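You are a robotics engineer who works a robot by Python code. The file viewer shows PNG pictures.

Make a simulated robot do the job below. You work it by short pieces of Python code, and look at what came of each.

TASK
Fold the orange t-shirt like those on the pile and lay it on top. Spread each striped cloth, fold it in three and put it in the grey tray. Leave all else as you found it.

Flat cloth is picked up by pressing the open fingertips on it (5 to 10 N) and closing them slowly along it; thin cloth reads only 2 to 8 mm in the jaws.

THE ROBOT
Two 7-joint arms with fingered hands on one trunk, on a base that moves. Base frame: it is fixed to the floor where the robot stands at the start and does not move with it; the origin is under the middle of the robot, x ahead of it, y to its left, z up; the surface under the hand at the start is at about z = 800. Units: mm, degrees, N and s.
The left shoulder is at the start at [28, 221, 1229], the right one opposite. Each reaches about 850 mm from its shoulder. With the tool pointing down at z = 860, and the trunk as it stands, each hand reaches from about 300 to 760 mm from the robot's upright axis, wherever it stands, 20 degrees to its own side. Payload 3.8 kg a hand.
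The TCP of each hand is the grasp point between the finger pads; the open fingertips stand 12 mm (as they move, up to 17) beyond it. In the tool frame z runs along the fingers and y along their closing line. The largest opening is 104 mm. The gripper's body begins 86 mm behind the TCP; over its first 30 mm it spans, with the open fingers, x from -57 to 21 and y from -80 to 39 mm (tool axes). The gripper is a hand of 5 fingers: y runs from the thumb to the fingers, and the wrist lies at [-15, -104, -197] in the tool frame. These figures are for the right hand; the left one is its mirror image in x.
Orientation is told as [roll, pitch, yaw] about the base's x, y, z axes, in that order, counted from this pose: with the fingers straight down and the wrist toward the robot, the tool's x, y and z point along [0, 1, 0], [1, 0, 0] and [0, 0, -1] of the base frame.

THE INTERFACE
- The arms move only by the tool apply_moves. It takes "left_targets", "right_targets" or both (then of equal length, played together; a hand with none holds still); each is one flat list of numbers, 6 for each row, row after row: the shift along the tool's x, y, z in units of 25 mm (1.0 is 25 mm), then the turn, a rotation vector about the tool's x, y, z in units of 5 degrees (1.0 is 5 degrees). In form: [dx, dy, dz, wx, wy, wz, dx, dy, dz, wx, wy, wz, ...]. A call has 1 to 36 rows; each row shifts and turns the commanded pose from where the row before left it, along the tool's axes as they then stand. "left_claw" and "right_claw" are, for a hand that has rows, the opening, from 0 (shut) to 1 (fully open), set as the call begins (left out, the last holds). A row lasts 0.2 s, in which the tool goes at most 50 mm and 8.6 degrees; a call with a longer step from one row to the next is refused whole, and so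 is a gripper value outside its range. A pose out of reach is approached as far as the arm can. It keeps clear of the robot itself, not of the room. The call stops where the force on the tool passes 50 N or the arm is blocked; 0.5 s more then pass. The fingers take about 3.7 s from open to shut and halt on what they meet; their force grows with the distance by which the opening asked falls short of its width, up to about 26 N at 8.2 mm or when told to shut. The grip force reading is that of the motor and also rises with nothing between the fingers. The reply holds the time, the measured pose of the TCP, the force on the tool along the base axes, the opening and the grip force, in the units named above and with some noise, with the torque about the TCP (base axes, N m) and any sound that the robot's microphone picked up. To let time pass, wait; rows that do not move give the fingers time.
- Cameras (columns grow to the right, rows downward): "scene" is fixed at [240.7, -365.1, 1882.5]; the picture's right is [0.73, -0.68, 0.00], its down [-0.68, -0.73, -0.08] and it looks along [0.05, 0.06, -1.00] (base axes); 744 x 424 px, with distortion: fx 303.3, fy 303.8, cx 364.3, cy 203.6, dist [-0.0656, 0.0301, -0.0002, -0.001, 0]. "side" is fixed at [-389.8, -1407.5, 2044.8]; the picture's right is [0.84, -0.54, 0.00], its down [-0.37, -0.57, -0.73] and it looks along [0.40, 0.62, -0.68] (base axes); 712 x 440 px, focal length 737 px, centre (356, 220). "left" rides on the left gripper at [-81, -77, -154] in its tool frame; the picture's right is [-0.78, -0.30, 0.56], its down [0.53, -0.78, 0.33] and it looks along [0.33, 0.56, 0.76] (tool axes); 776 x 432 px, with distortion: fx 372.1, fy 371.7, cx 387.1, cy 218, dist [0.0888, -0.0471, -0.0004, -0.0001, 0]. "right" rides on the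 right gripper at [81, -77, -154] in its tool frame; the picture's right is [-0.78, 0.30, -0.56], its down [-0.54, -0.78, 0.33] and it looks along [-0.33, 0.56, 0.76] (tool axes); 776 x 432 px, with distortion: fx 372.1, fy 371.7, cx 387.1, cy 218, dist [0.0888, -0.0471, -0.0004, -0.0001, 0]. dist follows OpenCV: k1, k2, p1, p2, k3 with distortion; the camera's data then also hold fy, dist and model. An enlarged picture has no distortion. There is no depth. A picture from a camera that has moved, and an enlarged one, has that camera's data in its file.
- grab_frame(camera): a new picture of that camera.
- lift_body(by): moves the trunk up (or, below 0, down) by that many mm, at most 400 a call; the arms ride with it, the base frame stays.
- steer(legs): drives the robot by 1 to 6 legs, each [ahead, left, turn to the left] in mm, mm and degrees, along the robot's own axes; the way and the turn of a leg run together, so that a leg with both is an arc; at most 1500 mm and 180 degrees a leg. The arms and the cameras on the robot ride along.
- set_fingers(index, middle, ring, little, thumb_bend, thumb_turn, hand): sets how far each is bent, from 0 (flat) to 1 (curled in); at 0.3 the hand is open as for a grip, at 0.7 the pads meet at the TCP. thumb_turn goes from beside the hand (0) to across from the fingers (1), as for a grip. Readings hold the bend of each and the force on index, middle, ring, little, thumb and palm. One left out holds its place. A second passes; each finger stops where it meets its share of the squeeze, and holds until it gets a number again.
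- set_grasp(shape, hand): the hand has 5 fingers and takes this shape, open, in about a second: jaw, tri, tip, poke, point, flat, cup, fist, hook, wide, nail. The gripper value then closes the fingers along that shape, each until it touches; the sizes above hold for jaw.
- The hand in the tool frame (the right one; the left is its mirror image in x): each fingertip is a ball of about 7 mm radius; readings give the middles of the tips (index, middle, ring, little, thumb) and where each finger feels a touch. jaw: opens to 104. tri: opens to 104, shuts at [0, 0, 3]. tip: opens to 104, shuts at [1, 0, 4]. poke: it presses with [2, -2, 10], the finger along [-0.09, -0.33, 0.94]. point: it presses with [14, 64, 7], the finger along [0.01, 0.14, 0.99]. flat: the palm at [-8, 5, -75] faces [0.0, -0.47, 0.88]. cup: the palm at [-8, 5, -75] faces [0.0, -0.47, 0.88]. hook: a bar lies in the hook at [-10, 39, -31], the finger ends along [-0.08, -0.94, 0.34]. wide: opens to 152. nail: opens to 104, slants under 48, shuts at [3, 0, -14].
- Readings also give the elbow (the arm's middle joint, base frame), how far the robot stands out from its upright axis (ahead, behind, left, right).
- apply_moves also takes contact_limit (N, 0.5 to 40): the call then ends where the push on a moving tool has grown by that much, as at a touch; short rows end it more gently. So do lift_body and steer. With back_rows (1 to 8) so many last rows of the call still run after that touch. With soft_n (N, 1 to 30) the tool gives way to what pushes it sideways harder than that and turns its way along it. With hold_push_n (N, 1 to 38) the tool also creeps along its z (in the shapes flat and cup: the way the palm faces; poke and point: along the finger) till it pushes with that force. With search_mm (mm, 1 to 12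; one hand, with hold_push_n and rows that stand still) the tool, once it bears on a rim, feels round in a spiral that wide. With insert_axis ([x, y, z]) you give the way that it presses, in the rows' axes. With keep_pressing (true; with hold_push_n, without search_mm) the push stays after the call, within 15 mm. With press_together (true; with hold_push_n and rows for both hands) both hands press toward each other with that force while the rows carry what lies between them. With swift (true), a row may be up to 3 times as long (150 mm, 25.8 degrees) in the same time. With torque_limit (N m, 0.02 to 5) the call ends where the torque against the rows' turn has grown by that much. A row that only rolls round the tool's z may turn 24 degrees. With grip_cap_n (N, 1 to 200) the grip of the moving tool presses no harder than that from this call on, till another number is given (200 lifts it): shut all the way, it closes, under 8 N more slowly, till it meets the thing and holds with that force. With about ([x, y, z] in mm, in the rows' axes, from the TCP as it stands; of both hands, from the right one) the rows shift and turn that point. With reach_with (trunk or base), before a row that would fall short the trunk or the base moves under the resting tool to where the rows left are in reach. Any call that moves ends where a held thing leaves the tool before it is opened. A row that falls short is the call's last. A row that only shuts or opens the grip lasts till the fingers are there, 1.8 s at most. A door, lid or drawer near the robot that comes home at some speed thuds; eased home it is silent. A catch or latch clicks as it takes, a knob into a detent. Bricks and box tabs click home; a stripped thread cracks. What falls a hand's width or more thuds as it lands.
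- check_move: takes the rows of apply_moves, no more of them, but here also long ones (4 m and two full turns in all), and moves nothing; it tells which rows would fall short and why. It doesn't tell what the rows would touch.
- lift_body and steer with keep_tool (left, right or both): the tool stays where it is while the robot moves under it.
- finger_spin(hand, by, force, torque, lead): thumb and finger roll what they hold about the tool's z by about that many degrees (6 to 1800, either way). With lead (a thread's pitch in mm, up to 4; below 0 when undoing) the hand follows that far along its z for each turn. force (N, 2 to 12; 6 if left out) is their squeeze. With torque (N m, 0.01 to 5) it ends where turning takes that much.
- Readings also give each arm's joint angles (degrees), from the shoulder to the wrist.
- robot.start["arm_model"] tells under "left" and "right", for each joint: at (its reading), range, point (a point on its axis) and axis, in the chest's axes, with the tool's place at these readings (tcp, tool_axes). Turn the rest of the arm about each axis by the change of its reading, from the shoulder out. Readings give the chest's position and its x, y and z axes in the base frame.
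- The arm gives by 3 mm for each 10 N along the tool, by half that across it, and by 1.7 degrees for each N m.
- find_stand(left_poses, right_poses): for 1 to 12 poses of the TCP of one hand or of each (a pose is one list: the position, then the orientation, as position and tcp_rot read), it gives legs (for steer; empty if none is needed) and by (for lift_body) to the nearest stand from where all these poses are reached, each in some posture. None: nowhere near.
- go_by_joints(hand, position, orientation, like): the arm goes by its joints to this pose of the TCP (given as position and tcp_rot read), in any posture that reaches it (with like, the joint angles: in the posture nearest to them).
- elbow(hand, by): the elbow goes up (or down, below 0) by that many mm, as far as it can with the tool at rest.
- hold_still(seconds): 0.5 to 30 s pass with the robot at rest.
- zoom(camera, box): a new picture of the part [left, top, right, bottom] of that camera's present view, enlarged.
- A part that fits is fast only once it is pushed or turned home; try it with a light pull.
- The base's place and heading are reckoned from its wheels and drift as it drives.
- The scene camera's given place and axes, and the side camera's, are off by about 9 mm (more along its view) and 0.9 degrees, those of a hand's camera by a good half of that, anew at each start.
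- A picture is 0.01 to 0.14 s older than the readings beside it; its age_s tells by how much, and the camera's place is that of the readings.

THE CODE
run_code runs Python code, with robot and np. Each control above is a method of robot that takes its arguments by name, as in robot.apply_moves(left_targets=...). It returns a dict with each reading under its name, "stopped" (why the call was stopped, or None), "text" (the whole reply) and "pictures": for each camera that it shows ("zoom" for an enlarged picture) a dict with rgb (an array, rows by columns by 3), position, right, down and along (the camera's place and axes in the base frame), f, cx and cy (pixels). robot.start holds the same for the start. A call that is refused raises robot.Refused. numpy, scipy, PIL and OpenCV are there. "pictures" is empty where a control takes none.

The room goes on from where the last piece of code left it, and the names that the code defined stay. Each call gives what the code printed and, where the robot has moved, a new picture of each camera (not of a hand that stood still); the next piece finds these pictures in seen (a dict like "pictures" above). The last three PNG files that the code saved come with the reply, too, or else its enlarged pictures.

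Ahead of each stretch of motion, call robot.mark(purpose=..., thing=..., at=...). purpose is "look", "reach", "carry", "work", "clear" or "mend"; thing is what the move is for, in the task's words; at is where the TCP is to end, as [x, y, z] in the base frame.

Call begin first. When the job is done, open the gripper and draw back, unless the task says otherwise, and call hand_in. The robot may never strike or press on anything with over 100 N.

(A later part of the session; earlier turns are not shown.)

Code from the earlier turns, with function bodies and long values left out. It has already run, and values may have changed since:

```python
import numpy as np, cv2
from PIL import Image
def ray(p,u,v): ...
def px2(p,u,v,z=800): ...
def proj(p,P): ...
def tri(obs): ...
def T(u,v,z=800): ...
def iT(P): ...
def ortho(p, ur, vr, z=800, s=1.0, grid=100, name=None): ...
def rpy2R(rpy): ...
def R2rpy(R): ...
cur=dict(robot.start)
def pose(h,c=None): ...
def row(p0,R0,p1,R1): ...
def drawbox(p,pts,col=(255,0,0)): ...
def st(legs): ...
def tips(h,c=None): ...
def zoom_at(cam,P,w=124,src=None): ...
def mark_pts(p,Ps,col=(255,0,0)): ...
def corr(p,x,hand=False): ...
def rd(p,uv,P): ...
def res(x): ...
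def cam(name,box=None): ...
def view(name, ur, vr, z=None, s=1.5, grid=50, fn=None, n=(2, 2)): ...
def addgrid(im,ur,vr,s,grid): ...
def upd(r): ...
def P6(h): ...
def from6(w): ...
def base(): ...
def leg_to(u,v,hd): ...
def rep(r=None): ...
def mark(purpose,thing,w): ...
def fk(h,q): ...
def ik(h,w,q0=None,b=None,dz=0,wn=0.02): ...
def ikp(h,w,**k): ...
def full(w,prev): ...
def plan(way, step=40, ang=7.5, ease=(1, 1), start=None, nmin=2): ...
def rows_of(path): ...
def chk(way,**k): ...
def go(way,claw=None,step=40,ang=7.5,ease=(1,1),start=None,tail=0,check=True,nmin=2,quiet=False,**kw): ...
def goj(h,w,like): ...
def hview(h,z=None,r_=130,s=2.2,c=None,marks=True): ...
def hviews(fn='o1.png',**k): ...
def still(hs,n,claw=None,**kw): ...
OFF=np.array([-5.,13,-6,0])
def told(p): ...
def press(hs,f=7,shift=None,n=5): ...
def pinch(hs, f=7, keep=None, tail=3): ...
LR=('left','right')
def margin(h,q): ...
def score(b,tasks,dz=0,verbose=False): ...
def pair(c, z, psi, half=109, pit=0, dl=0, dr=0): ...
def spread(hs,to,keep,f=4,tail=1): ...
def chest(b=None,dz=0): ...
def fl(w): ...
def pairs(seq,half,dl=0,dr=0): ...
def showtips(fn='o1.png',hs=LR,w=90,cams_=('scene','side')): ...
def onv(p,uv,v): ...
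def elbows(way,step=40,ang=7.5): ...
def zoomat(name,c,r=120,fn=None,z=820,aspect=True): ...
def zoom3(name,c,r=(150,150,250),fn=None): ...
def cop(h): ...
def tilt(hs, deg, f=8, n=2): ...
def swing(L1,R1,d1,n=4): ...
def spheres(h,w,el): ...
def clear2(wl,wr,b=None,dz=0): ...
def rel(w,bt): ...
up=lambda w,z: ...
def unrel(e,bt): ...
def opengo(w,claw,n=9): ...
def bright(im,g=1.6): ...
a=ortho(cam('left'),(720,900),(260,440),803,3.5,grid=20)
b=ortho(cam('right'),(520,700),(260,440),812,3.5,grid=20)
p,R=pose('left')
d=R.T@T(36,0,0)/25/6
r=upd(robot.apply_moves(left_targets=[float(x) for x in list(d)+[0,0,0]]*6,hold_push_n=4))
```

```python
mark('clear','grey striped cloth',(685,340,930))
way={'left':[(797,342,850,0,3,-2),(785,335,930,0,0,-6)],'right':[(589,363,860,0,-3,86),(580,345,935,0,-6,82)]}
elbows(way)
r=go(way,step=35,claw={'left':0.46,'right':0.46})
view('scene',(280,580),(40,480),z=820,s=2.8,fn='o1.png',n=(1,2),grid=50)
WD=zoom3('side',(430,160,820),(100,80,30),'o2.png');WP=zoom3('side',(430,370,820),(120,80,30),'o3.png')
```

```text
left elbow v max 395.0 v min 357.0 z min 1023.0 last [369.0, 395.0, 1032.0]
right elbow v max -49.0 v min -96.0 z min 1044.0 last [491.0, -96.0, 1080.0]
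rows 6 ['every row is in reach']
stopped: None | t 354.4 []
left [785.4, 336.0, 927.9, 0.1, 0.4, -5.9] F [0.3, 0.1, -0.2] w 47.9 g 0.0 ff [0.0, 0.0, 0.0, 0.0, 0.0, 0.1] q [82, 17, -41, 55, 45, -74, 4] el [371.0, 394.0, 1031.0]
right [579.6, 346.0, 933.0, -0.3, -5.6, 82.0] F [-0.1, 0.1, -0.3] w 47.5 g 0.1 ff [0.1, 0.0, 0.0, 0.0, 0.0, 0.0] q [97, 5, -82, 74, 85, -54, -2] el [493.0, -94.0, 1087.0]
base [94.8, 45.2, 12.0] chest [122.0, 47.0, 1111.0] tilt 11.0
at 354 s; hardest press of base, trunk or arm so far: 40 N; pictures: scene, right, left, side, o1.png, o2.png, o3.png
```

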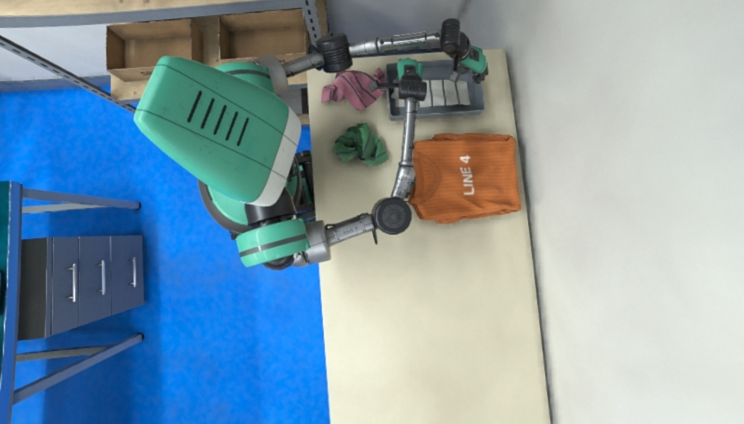

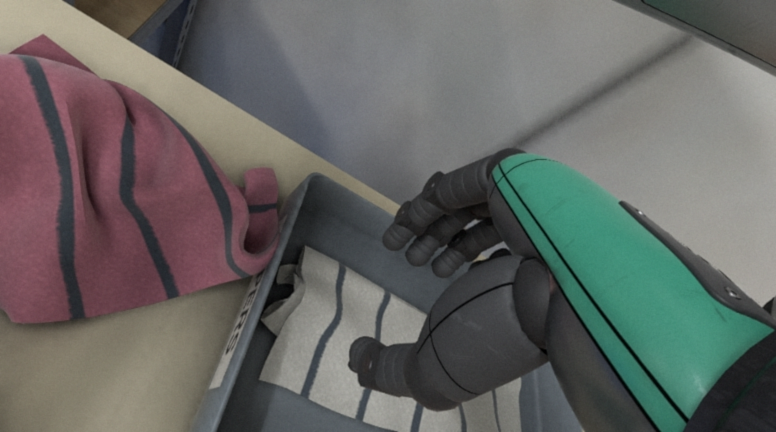

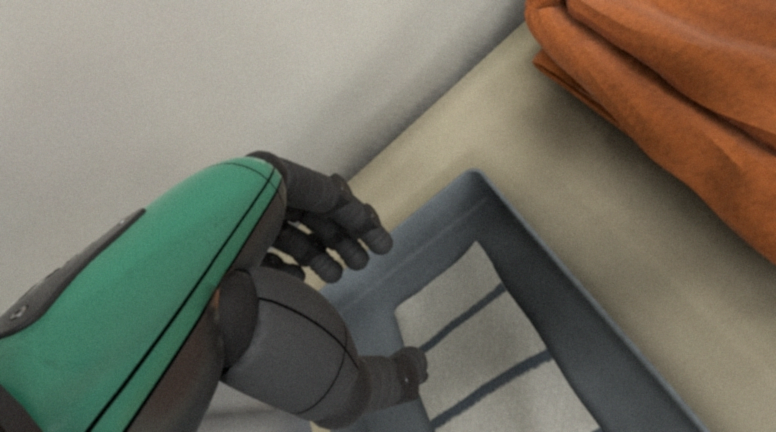

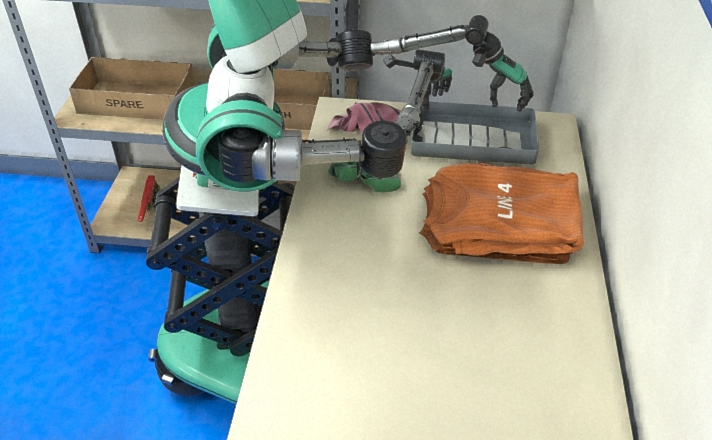

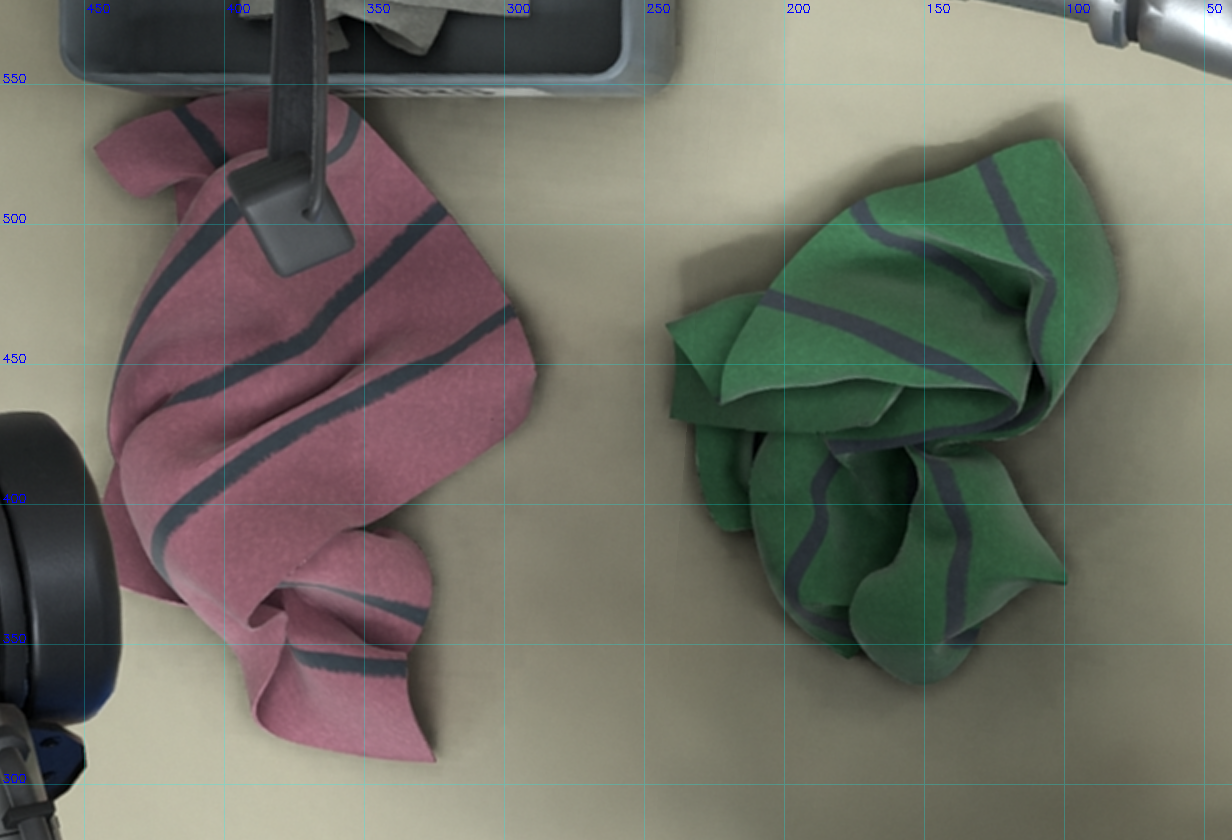

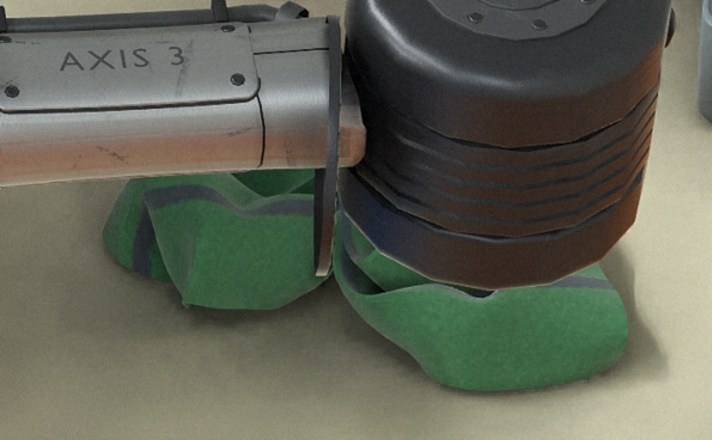

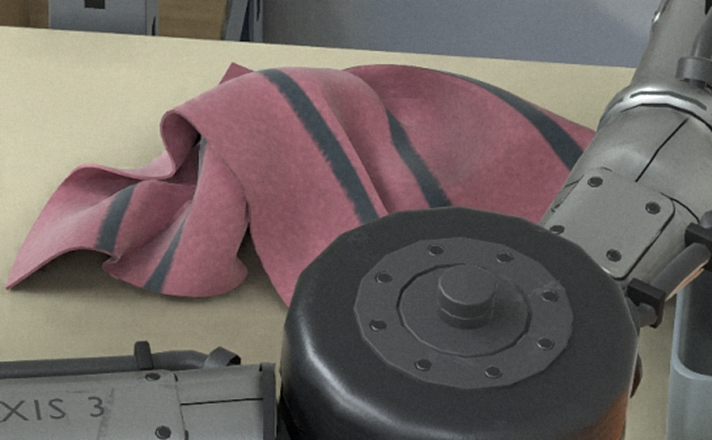

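```python
for b in [(-20,-300,0),(0,-300,0),(0,-330,0),(20,-330,0)]:
  for d in (0,25,45):
    tk=[('left',(395,125,809,0,0,28)),('left',(570+d,-290,1250,0,-45,-12)),('right',(600+d,-323,1044,84,0,-48)),('right',(510+d,-400,1015,78,0,-52)),('left',(680+d,-250,1115,0,-25,-65)),('right',(398+d,-463,821,0,-25,5)),('right',(398+d,-463,821,0,-25,25)),('right',(366+d,-470,826,0,-18,25)),('left',(608+d,-414,805,0,0,-88)),('left',(608+d,-414,805,0,0,-75)),('right',(386+d,-376,812,0,0,87))]
    print(b,d,score(b,tk,0).astype(int).tolist())
```

```text
(-20, -300, 0) 0 [14, 24, 26, 3, 28, -38, -5, -49, -9, 13, 24]
(-20, -300, 0) 25 [14, 25, 28, 8, 9, 0, 3, -16, -40, -11, 25]
(-20, -300, 0) 45 [14, 25, 27, 12, -23, 3, 7, 1, -63, -36, 25]
(0, -300, 0) 0 [11, 21, 22, -4, 31, -66, -30, -73, 12, 16, 20]
(0, -300, 0) 25 [11, 25, 27, 4, 25, -30, 0, -43, -16, 12, 25]
(0, -300, 0) 45 [11, 25, 28, 8, 9, 0, 3, -16, -40, -11, 25]
(0, -330, 0) 0 [15, 21, 25, 2, 30, -52, -35, -81, 16, 19, 21]
(0, -330, 0) 25 [15, 25, 26, 7, 25, -18, -1, -48, 4, 16, 26]
(0, -330, 0) 45 [15, 28, 25, 10, 8, 1, 3, -19, -27, 9, 25]
(20, -330, 0) 0 [12, 18, 21, -13, 29, -75, -60, -106, 19, 21, 17]
(20, -330, 0) 25 [12, 22, 26, 3, 30, -46, -29, -75, 16, 18, 22]
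(20, -330, 0) 45 [12, 25, 26, 7, 25, -18, -1, -48, 4, 16, 26]
at 354 s; hardest press of base, trunk or arm so far: 40 N; pictures: none, as the robot has not moved
```

```python
def CL(c,th,a_,n_,z,pit,yaw):
    t=np.radians(th);return (c[0]+a_*np.cos(t)-n_*np.sin(t),c[1]+a_*np.sin(t)+n_*np.cos(t),z,0,pit,yaw+th)
for b in [(0,-350,0),(0,-380,0),(-10,-370,0)]:
  for c,th in [((530,-385),12),((525,-385),18),((520,-390),22)]:
    tk=[('left',(395,125,809,0,0,28)),('left',CL(c,th,180,95,1115,-25,-65)),('right',CL(c,th,180,-117,1115,-45,5)),('left',CL(c,th,-102,95,814,0,-86)),('right',CL(c,th,-102,-125,821,-25,10)),('right',CL(c,th,-130,-135,826,-15,20)),('left',CL(c,th,115,-49,805,0,-88)),('left',CL(c,th,115,-75,805,0,-88)),('right',CL(c,th,-120,-49,812,0,88)),('right',CL(c,th,-120,95,826,25,88)),('left',CL(c,th,115,95,818,-25,-88)),('left',CL(c,th,95,50,818,0,0))]
    print(b,c,th,score(b,tk,0).astype(int).tolist(),np.round(CL(c,th,137,146,0,0,0)[:2]))
```

```text
(0, -350, 0) (530, -385) 12 [18, 34, 38, 21, 5, 5, 15, -2, 22, 12, 39, 23] [ 634. -214.]
(0, -350, 0) (525, -385) 18 [18, 33, 37, 17, 9, 11, 19, 15, 20, 12, 44, 19] [ 610. -204.]
(0, -350, 0) (520, -390) 22 [18, 33, 37, 15, 13, 14, 21, 17, 19, 12, 47, 16] [ 592. -203.]
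(0, -380, 0) (530, -385) 12 [22, 33, 34, 20, 5, 4, 19, 11, 22, 13, 37, 23] [ 634. -214.]
(0, -380, 0) (525, -385) 18 [22, 33, 34, 16, 8, 9, 22, 19, 20, 12, 42, 19] [ 610. -204.]
(0, -380, 0) (520, -390) 22 [22, 32, 34, 14, 11, 13, 24, 20, 19, 12, 46, 17] [ 592. -203.]
(-10, -370, 0) (530, -385) 12 [22, 34, 35, 23, 7, 6, 11, -11, 22, 12, 37, 24] [ 634. -214.]
(-10, -370, 0) (525, -385) 18 [22, 33, 34, 18, 11, 11, 20, 13, 20, 12, 42, 20] [ 610. -204.]
(-10, -370, 0) (520, -390) 22 [22, 33, 34, 16, 13, 15, 22, 18, 19, 12, 46, 18] [ 592. -203.]
at 354 s; hardest press of base, trunk or arm so far: 40 N; pictures: none, as the robot has not moved
```

```python
mark('reach','green striped cloth',(395,135,810))
r=upd(robot.steer(legs=[leg_to(0,-350,0)]));rep(r)
WD=zoom3('side',(410,150,820),(75,70,30),'o2.png');WS=zoom3('scene',(410,150,820),(75,70,30),'o3.png')
view('scene',(520,920),(220,500),z=812,s=2,fn='o1.png');
```

```text
stopped: None | t 357.4 []
left [736.5, -202.0, 927.3, 0.0, 0.4, -17.8] F [-0.1, -0.3, -0.4] w 47.9 g 0.1 ff [0.0, 0.0, 0.1, 0.0, 0.0, 0.1] q [82, 17, -41, 55, 45, -74, 4] el [342.0, -62.0, 1031.0]
right [536.3, -150.5, 932.9, -0.3, -5.5, 70.2] F [-0.5, -0.1, -0.6] w 47.5 g 0.0 ff [0.1, 0.0, 0.0, 0.0, 0.0, 0.0] q [97, 5, -82, 74, 85, -54, -2] el [361.0, -565.0, 1087.0]
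base [1.9, -350.3, 0.3] chest [28.0, -349.0, 1111.0] tilt 11.0
at 357 s; hardest press of base, trunk or arm so far: 40 N; pictures: scene, right, left, side, o2.png, o3.png, o1.png
```

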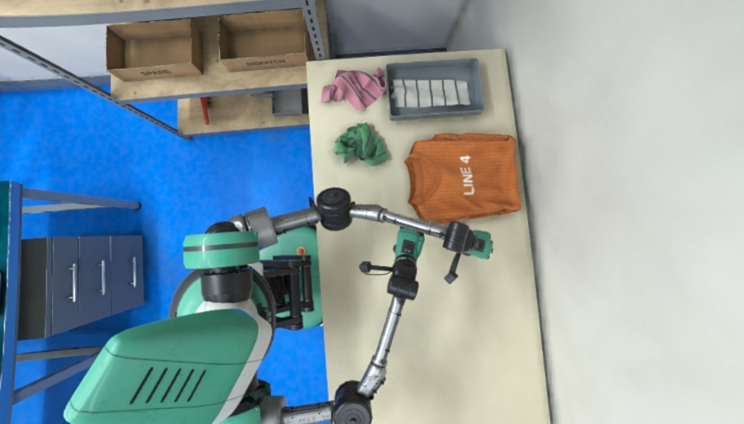

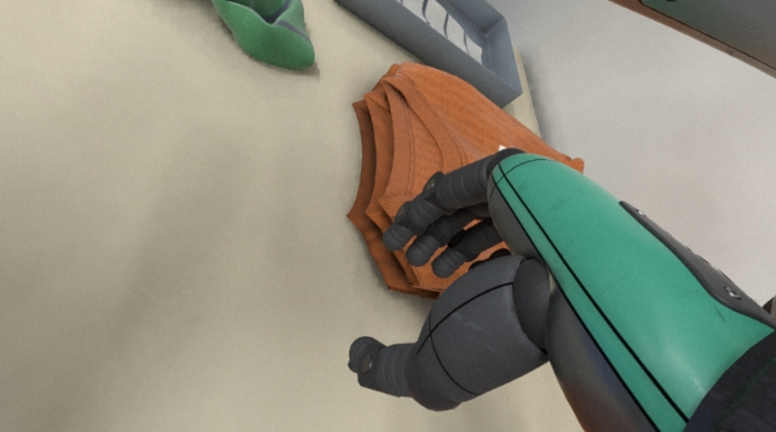

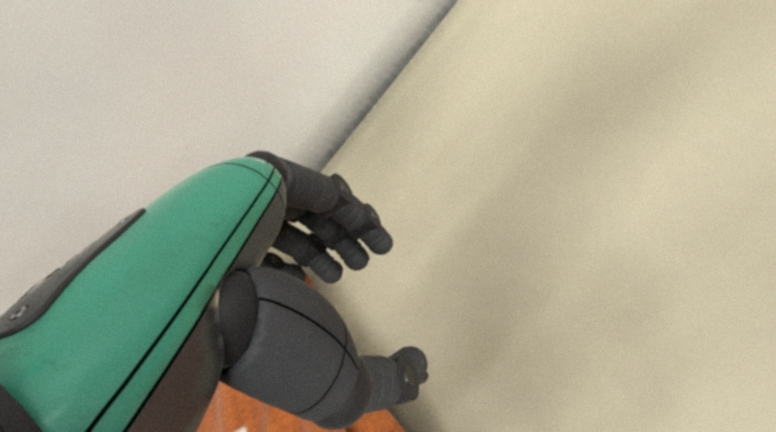

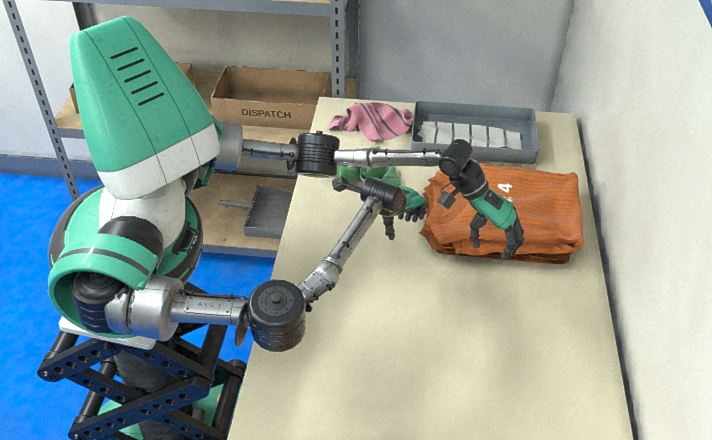

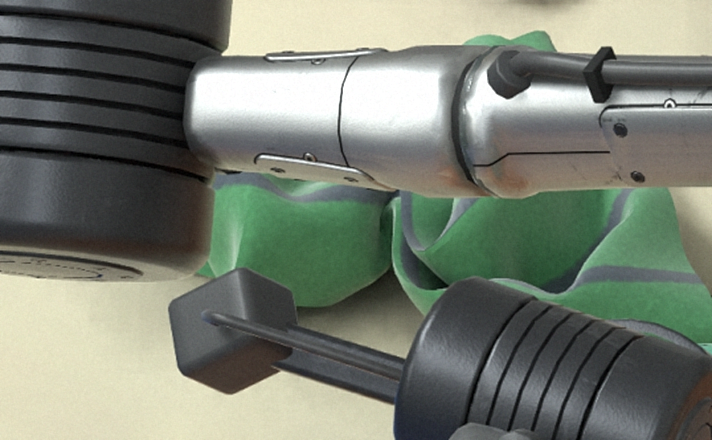

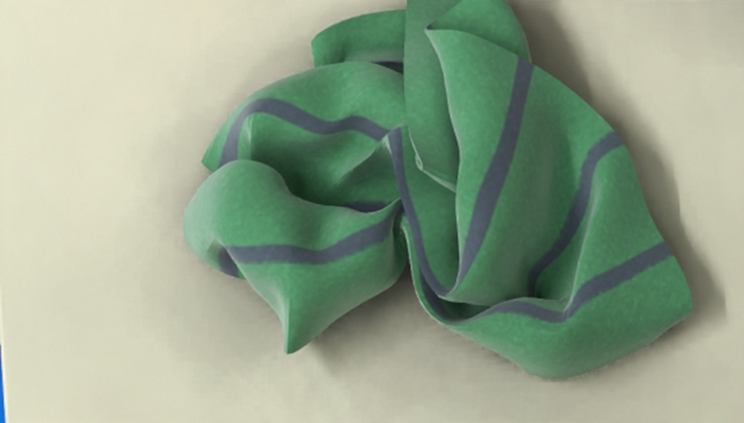

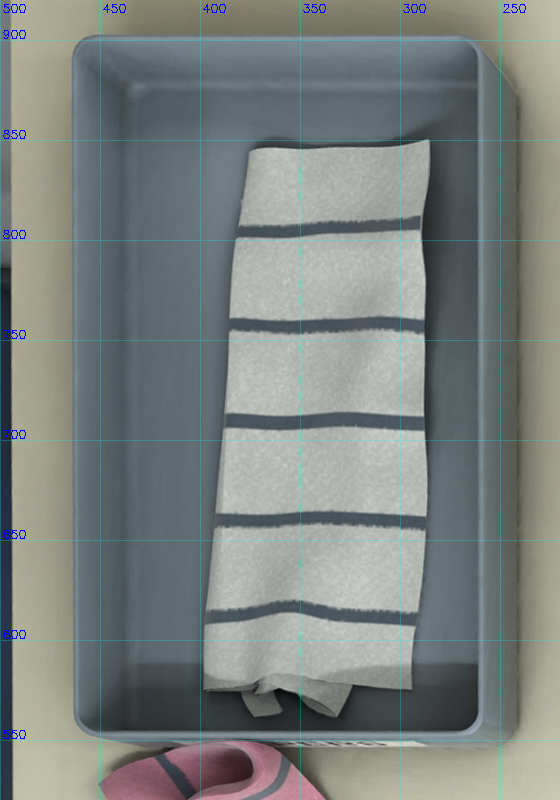

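```python
W0=zoom3('side',(430,160,820),(100,80,30))
for nm,a,b in [('corner',(184,305),(288,352)),('stripe end',(147,198),(227,250)),('stripe mid',(245,210),(325,257)),('edge',(325,285),(400,272))]:
    X,e=tri([(W0,*a),(WS,*b)]);print(nm,iT(X).round(1),np.round(e,1))
```

```text
corner [372.5  98.2 823.2] [0.6 0.6]
stripe end [353.7 135.5 840.8] [0.1 0.1]
stripe mid [390.6 129.1 843.7] [0.2 0.2]
edge [419.1 129.3 811. ] [0.3 0.3]
at 357 s; hardest press of base, trunk or arm so far: 40 N; pictures: 904_zoom.png
```

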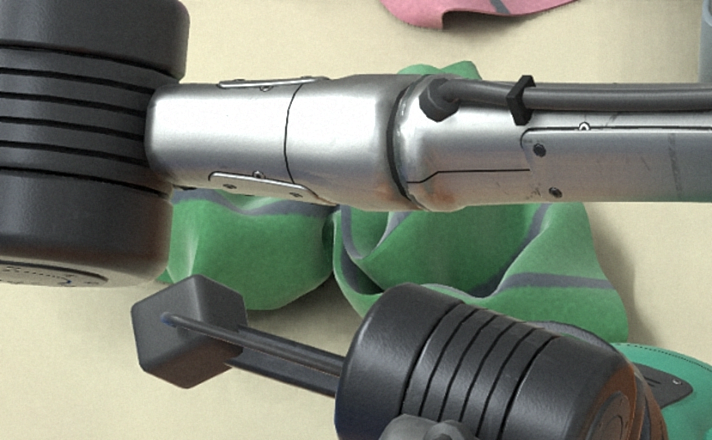

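```python
OFF[:3]=[-2,15,-6]
way={'left':[(600,-40,945,0,0,-8),(430,110,915,8,0,0),(376,130,872,14,0,0)],'right':[(530,-290,965,10,-3,40),(520,-410,1020,50,0,-15),(515,-455,1050,76,0,-50)]}
elbows(way)
r=go(way,claw={'left':0.4,'right':0.46})
HL=cam('left');Image.fromarray(hview('left',z=817,r_=90,s=4)).save('o1.png');HZ=cam('left',[300,200,560,432]);Image.fromarray(HZ['rgb']).save('o2.png')
WD=zoom3('side',(385,125,830),(50,50,30),'o3.png')
```

```text
left elbow v max 165.0 v min -48.0 z min 1000.0 last [-15.0, 126.0, 1227.0]
right elbow v max -573.0 v min -833.0 z min 1036.0 last [221.0, -811.0, 1036.0]
rows 23 ['right hand would fall short: row 21, 22 (row 21: joint 4 at its end (1 is at the shoulder); short by 5.0 mm and 4.0 degrees; the last pose is in reach with the trunk moved by 50.0 mm; with reach_with the robot looks for a place from which the rows are in reach)']
NOT MOVED
at 357 s; hardest press of base, trunk or arm so far: 40 N; pictures: scene, side, o1.png, o2.png, o3.png
```

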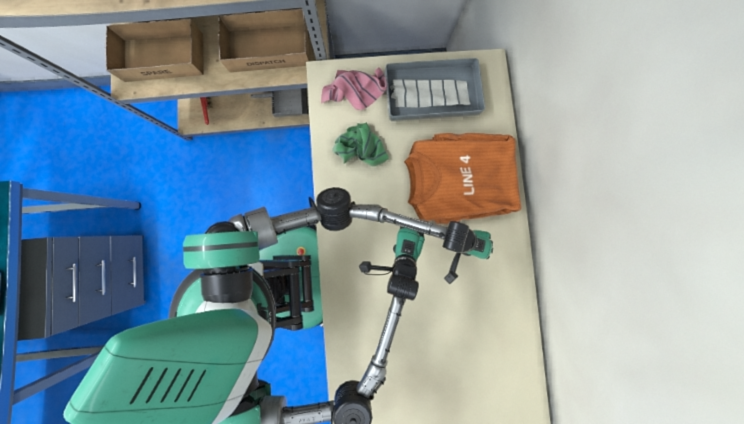

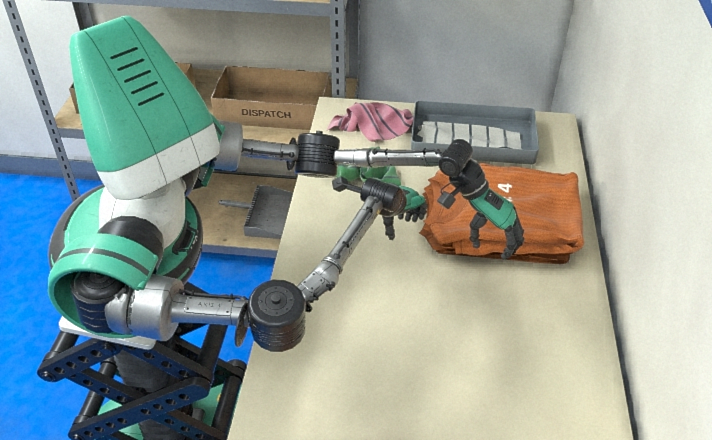

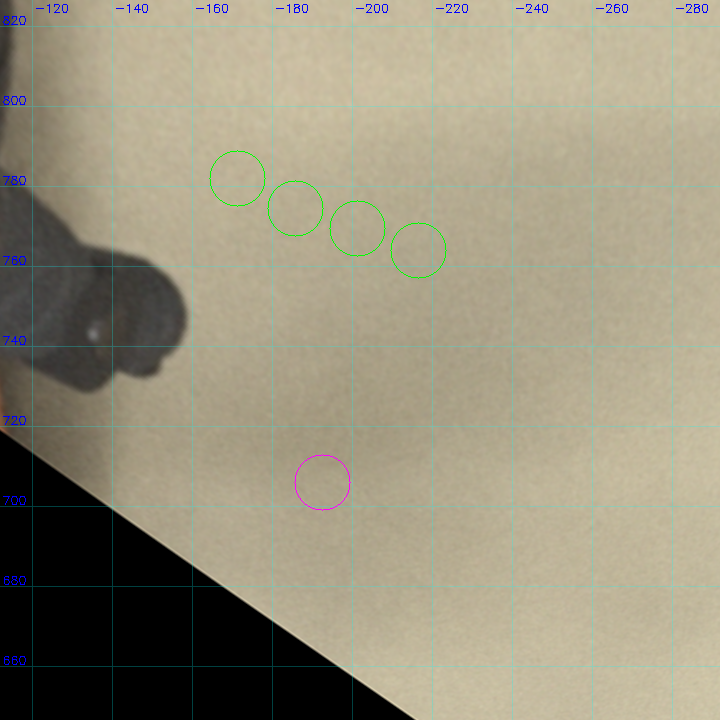

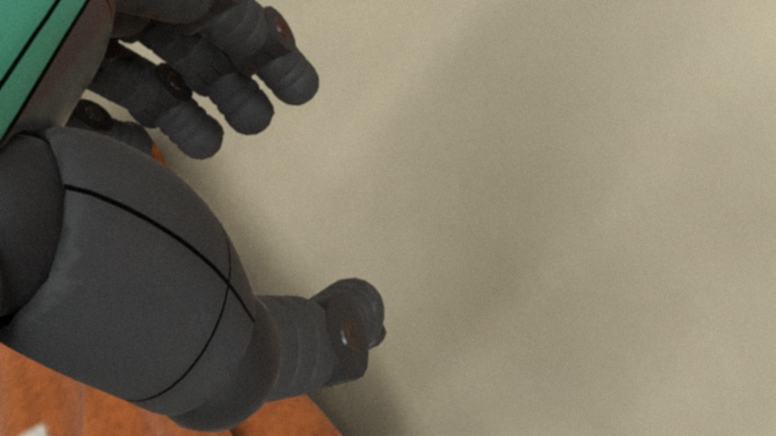

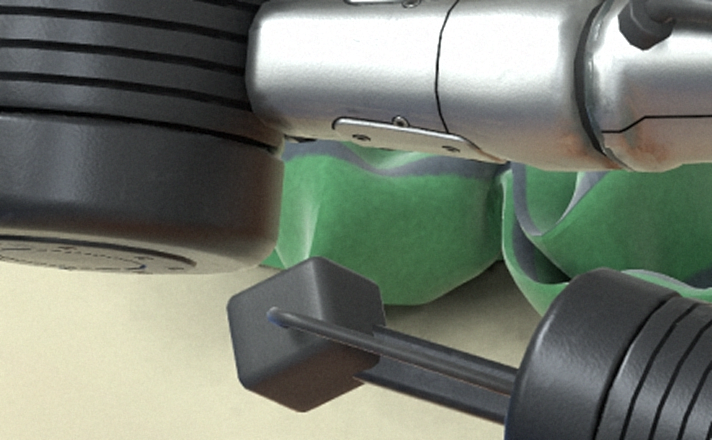

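```python
def trace(way,step=40,ang=7.5,every=3):
    pp=plan(way,step,ang)
    for h,a in pp.items():
        q=np.array(cur[h+'_joint angles'],float)
        for i,w in enumerate(a[1:]):
            q,e,el=ik(h,w,q0=q,wn=0.05)
            if i%every==0 or i==len(a)-2: print(h,np.round(w).astype(int).tolist(),q.round().astype(int).tolist(),el.round().astype(int).tolist(),round(e))
way={'left':[(600,-40,940,0,0,-5),(440,100,905,4,0,8),(376,130,868,10,0,12)],'right':[(535,-290,960,8,-3,48),(550,-430,995,30,0,15),(560,-540,1020,50,0,-15)]}
trace(way);chk(way)
ikp('left',(376,130,820,10,0,12));ikp('left',(376,130,820,0,0,12));
```

```text
left [728, -191, 929, 0, 0, -17] [80, 19, -41, 59, 46, -75, 5] [337, -48, 1024] 0
left [662, -107, 939, 0, 0, -11] [70, 38, -37, 84, 50, -81, 15] [285, 40, 1001] 0
left [581, -21, 939, 0, 0, -3] [59, 62, -32, 103, 60, -79, 24] [195, 122, 1019] 0
left [494, 59, 922, 2, 0, 4] [49, 95, -37, 117, 73, -57, 33] [77, 165, 1125] 0
left [426, 108, 899, 5, 0, 9] [47, 116, -49, 126, 74, -41, 40] [16, 144, 1202] 0
left [384, 128, 876, 9, 0, 12] [47, 124, -57, 131, 63, -35, 48] [-5, 130, 1226] 0
left [376, 130, 868, 10, 0, 12] [47, 124, -59, 133, 58, -36, 52] [-7, 129, 1225] 0
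right [536, -159, 934, 0, -5, 69] [97, 7, -82, 76, 84, -54, 0] [361, -573, 1087] 0
right [535, -229, 947, 3, -4, 59] [97, 19, -80, 89, 81, -57, 13] [353, -637, 1090] 0
right [535, -307, 964, 10, -3, 45] [97, 33, -78, 99, 82, -60, 26] [329, -703, 1093] 0
right [543, -377, 982, 21, -1, 28] [97, 46, -76, 104, 86, -59, 37] [293, -758, 1095] 0
right [552, -449, 1000, 33, 0, 10] [96, 61, -75, 110, 88, -52, 51] [236, -810, 1096] 0
right [558, -518, 1015, 46, 0, -8] [94, 76, -75, 117, 84, -42, 69] [169, -845, 1099] 0
right [560, -540, 1020, 50, 0, -15] [93, 80, -76, 120, 79, -38, 78] [147, -852, 1100] 0
rows 18 ['every row is in reach']
left [376, 130, 820, 10, 0, 12] err 0.0 q [-6, 22, 40, 130, 29, -88, -8] el [11.0, 1.0, 845.0]
left [376, 130, 820, 0, 0, 12] err 0.0 q [-5, 24, 45, 126, 40, -88, -7] el [12.0, 9.0, 849.0]
at 357 s; hardest press of base, trunk or arm so far: 40 N; pictures: scene, side
```

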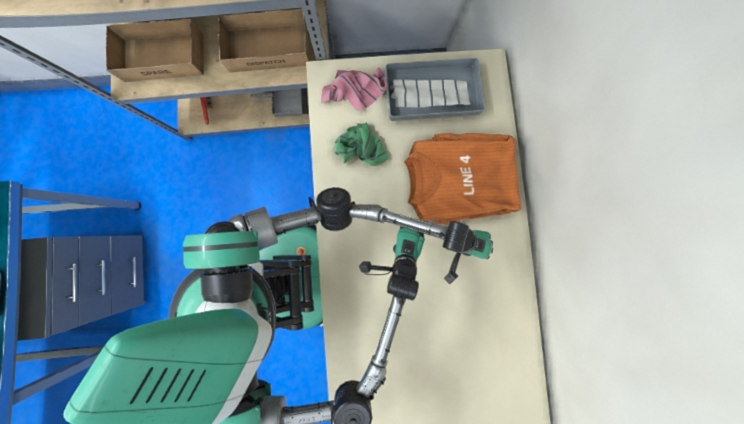

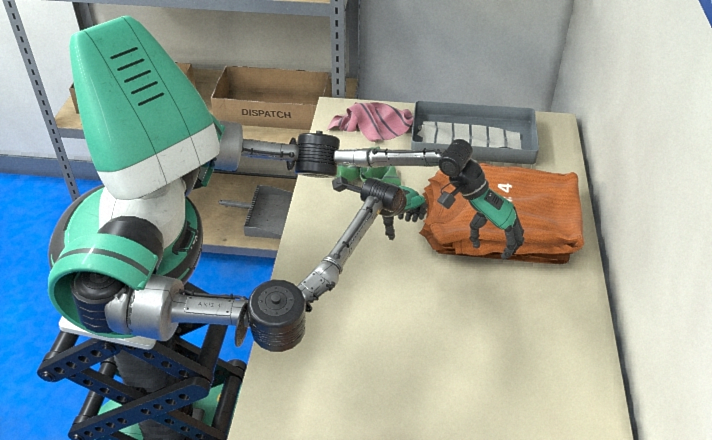

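```python
r=go(way,claw={'left':0.4,'right':0.46})
HL=cam('left');Image.fromarray(hview('left',z=817,r_=90,s=4)).save('o1.png');HZ=cam('left',[300,200,560,432]);Image.fromarray(HZ['rgb']).save('o2.png')
WD=zoom3('side',(385,125,830),(50,50,30),'o3.png')
```

```text
rows 18 ['every row is in reach']
stopped: None | t 362.2 []
left [375.4, 128.5, 869.0, 9.8, 0.1, 11.8] F [-0.1, -0.1, -0.5] w 41.9 g 0.1 ff [0.0, 0.1, 0.1, 0.0, 0.0, 0.0] q [-21, 44, 47, 132, 45, -84, 10] el [-22.0, 90.0, 928.0]
right [560.4, -541.2, 1020.7, 50.1, 0.0, -15.0] F [-0.5, 0.3, -0.3] w 47.5 g 0.1 ff [0.1, 0.1, 0.1, 0.0, 0.1, 0.1] q [88, 80, -70, 119, 79, -39, 77] el [147.0, -853.0, 1095.0]
base [1.8, -350.7, 0.3] chest [28.0, -350.0, 1110.0] tilt 11.1
at 362 s; hardest press of base, trunk or arm so far: 40 N; pictures: scene, right, left, side, o1.png, o2.png, o3.png
```

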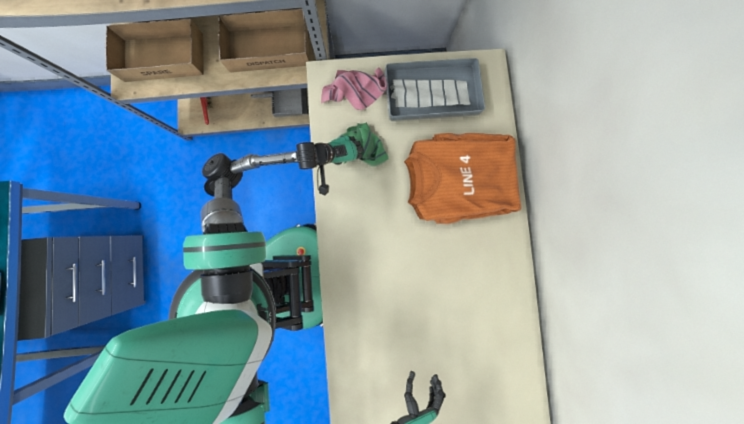

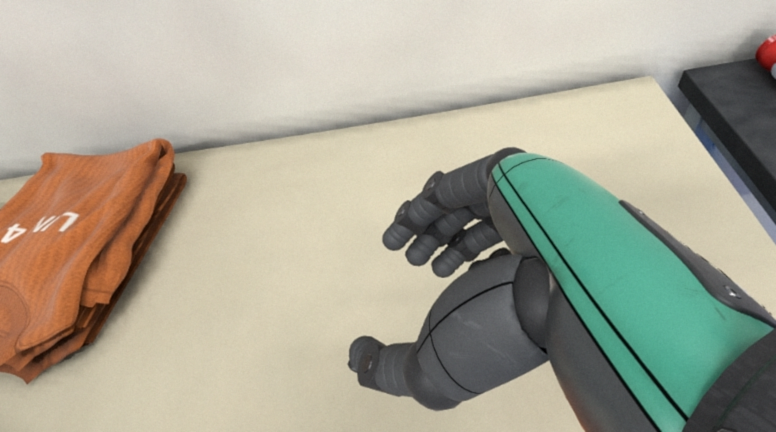

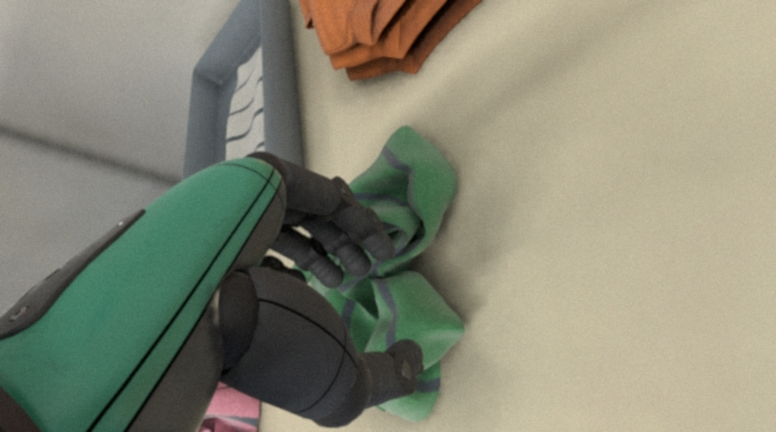

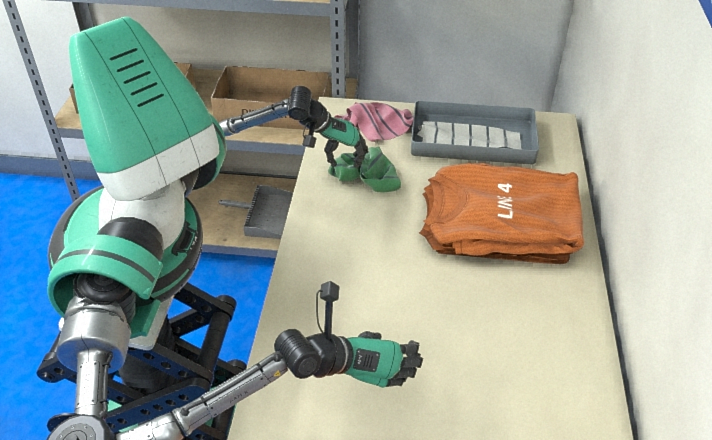

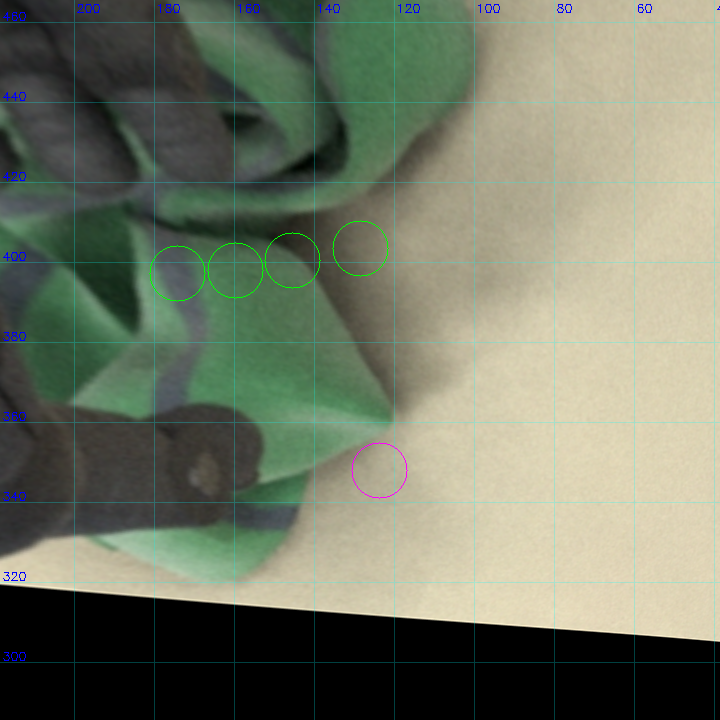

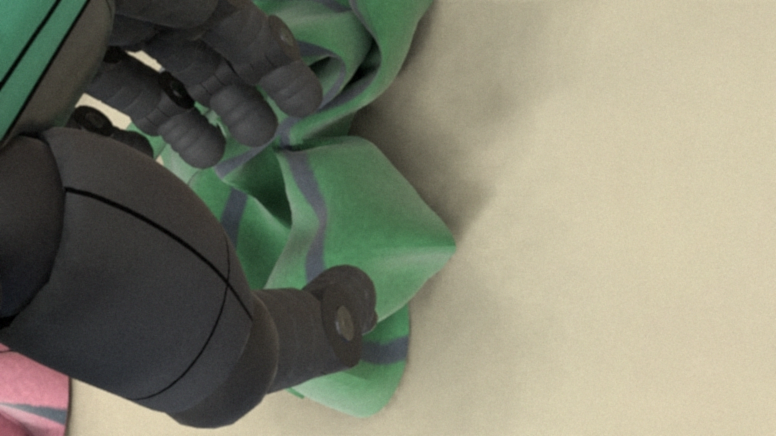

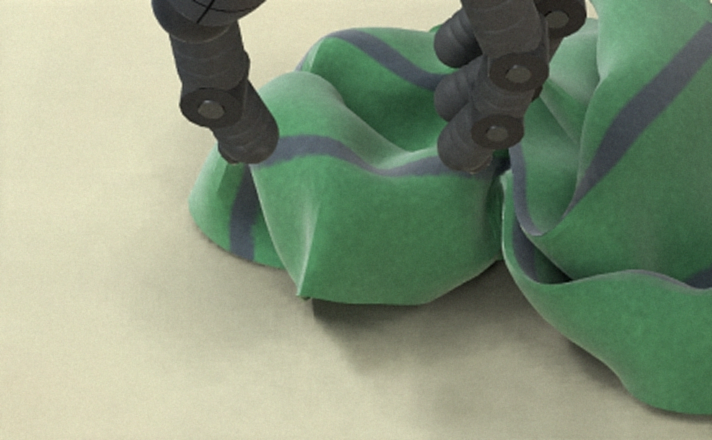

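```python
mark('reach','green striped cloth',(365,137,818))
r=go({'left':[(367,136,840,10,0,12),(365,137,818,10,0,12)]},step=20,quiet=True)
a=zoom3('side',(380,115,825),(40,40,20))['rgb']
r=still(['left'],2,claw={'left':0});rep(r)
b=zoom3('side',(380,115,825),(40,40,20))['rgb']
Image.fromarray(np.vstack([a,b])).save('o2.png');Image.fromarray(cam('left',[300,200,560,432])['rgb']).save('o1.png')
```

```text
rows 5 ['every row is in reach']
stopped: None | t 366.1 []
left [365.0, 137.3, 817.5, 10.4, 0.0, 12.2] F [0.0, -0.2, -0.3] w 0.0 g 26.5 ff [0.0, 0.0, 0.0, 0.1, 0.1, 0.0] q [-26, 39, 44, 131, 40, -75, 8] el [-47.0, 70.0, 919.0]
right [560.3, -541.2, 1020.7, 50.1, 0.0, -15.0] F [-0.4, 0.6, 0.0] w 47.5 g 0.0 ff [0.0, 0.0, 0.1, 0.1, 0.0, 0.0] q [88, 80, -70, 119, 79, -39, 77] el [147.0, -853.0, 1095.0]
base [1.8, -350.7, 0.3] chest [27.0, -350.0, 1111.0] tilt 11.0
at 366 s; hardest press of base, trunk or arm so far: 40 N; pictures: scene, left, side, o2.png, o1.png
```

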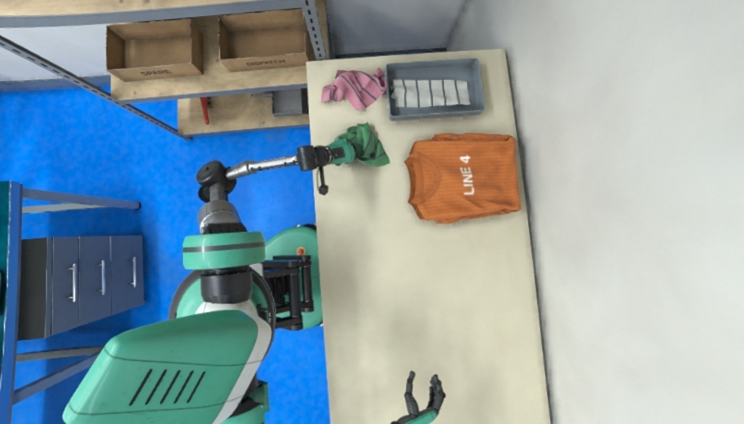

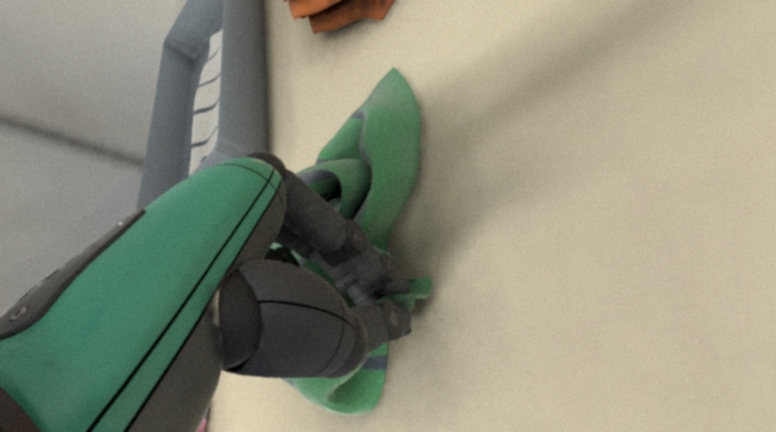

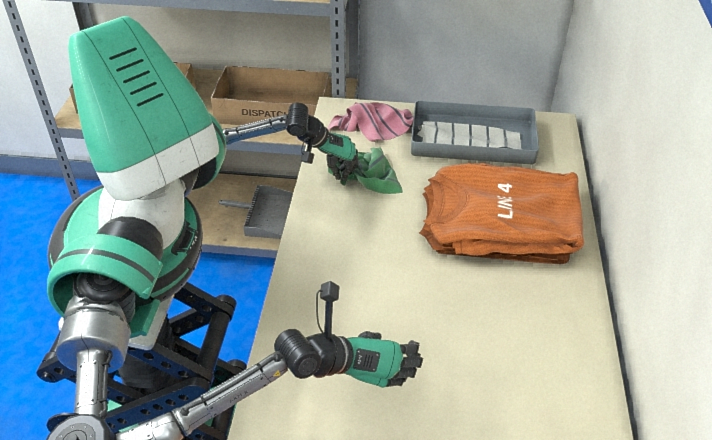

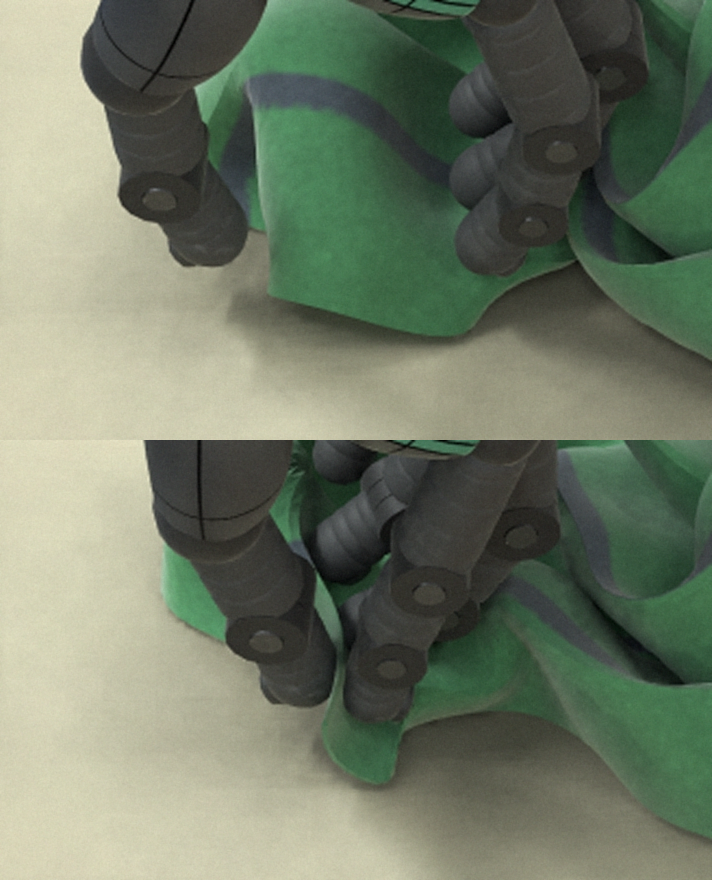

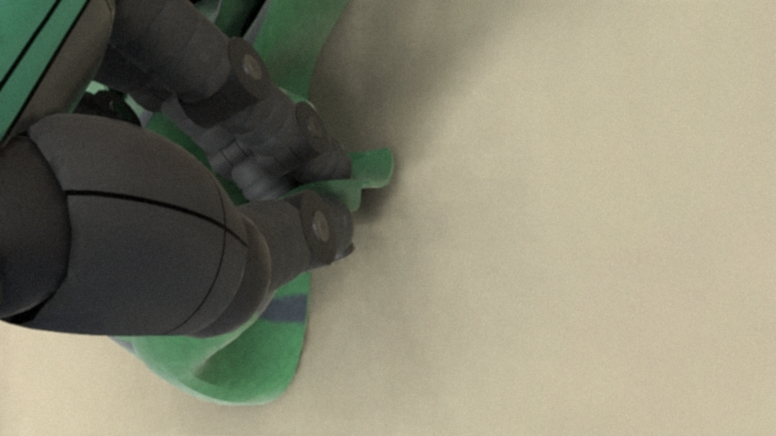

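```python
mark('work','green striped cloth',(595,-330,1270))
way={'left':[(385,130,900,5,-2,10),(450,60,1080,0,-18,0),(530,-130,1220,0,-36,-12),(595,-330,1270,0,-45,-14)],'right':[(560,-541,1021,50,0,-15),(558,-535,1024,53,0,-18),(550,-510,1032,64,0,-32),(540,-480,1040,76,0,-48)]}
trace(way,every=4)
r=go(way,step=38,tail=3)
WD=zoom3('side',(590,-335,1050),(60,60,210),'o1.png');HR=cam('right');Image.fromarray(HR['rgb']).save('o2.png')
```

```text
left [368, 137, 831, 9, 0, 12] [-25, 40, 45, 131, 42, -77, 8] [-41, 74, 920] 0
left [407, 113, 970, 2, -7, 7] [-15, 55, 55, 129, 64, -85, 12] [14, 123, 963] 0
left [460, 43, 1102, 0, -20, -2] [-9, 73, 58, 127, 76, -75, 21] [58, 158, 1041] 0
left [510, -76, 1194, 0, -32, -10] [-9, 96, 57, 124, 79, -58, 37] [99, 159, 1151] 0
left [560, -216, 1249, 0, -41, -13] [-15, 124, 60, 117, 67, -46, 66] [158, 98, 1265] 0
left [595, -330, 1270, 0, -45, -14] [-30, 144, 74, 106, 55, -53, 78] [235, 22, 1290] 0
right [560, -541, 1021, 50, 0, -15] [88, 80, -70, 119, 79, -39, 77] [148, -853, 1095] 0
right [559, -540, 1022, 51, 0, -16] [88, 80, -70, 120, 78, -39, 79] [147, -854, 1095] 0
right [557, -533, 1025, 54, 0, -19] [87, 81, -71, 123, 70, -36, 90] [142, -855, 1095] 0
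right [552, -518, 1030, 61, 0, -28] [85, 82, -72, 131, 46, -38, 120] [139, -856, 1093] 0
right [546, -498, 1035, 69, 0, -39] [81, 78, -72, 138, 20, -51, 150] [157, -850, 1081] 0
right [540, -480, 1040, 76, 0, -48] [70, 68, -65, 142, 4, -68, 161] [190, -832, 1045] 0
rows 22 ['every row is in reach']
stopped: None | t 371.2 []
left [592.4, -329.9, 1271.8, 0.2, -45.2, -14.2] F [-0.4, 1.6, 0.1] w 0.0 g 26.3 ff [0.0, 0.1, 0.0, 0.0, 0.0, 0.0] q [-24, 145, 68, 106, 57, -49, 81] el [219.0, 17.0, 1307.0]
right [539.5, -479.7, 1039.9, 76.0, -0.0, -48.0] F [-1.0, 0.5, -0.1] w 47.5 g 0.0 ff [0.0, 0.0, 0.0, 0.0, 0.0, 0.0] q [78, 69, -73, 142, 4, -68, 163] el [192.0, -834.0, 1060.0]
base [1.8, -350.7, 0.3] chest [28.0, -350.0, 1110.0] tilt 11.0
at 371 s; hardest press of base, trunk or arm so far: 40 N; pictures: scene, right, left, side, o1.png, o2.png
```

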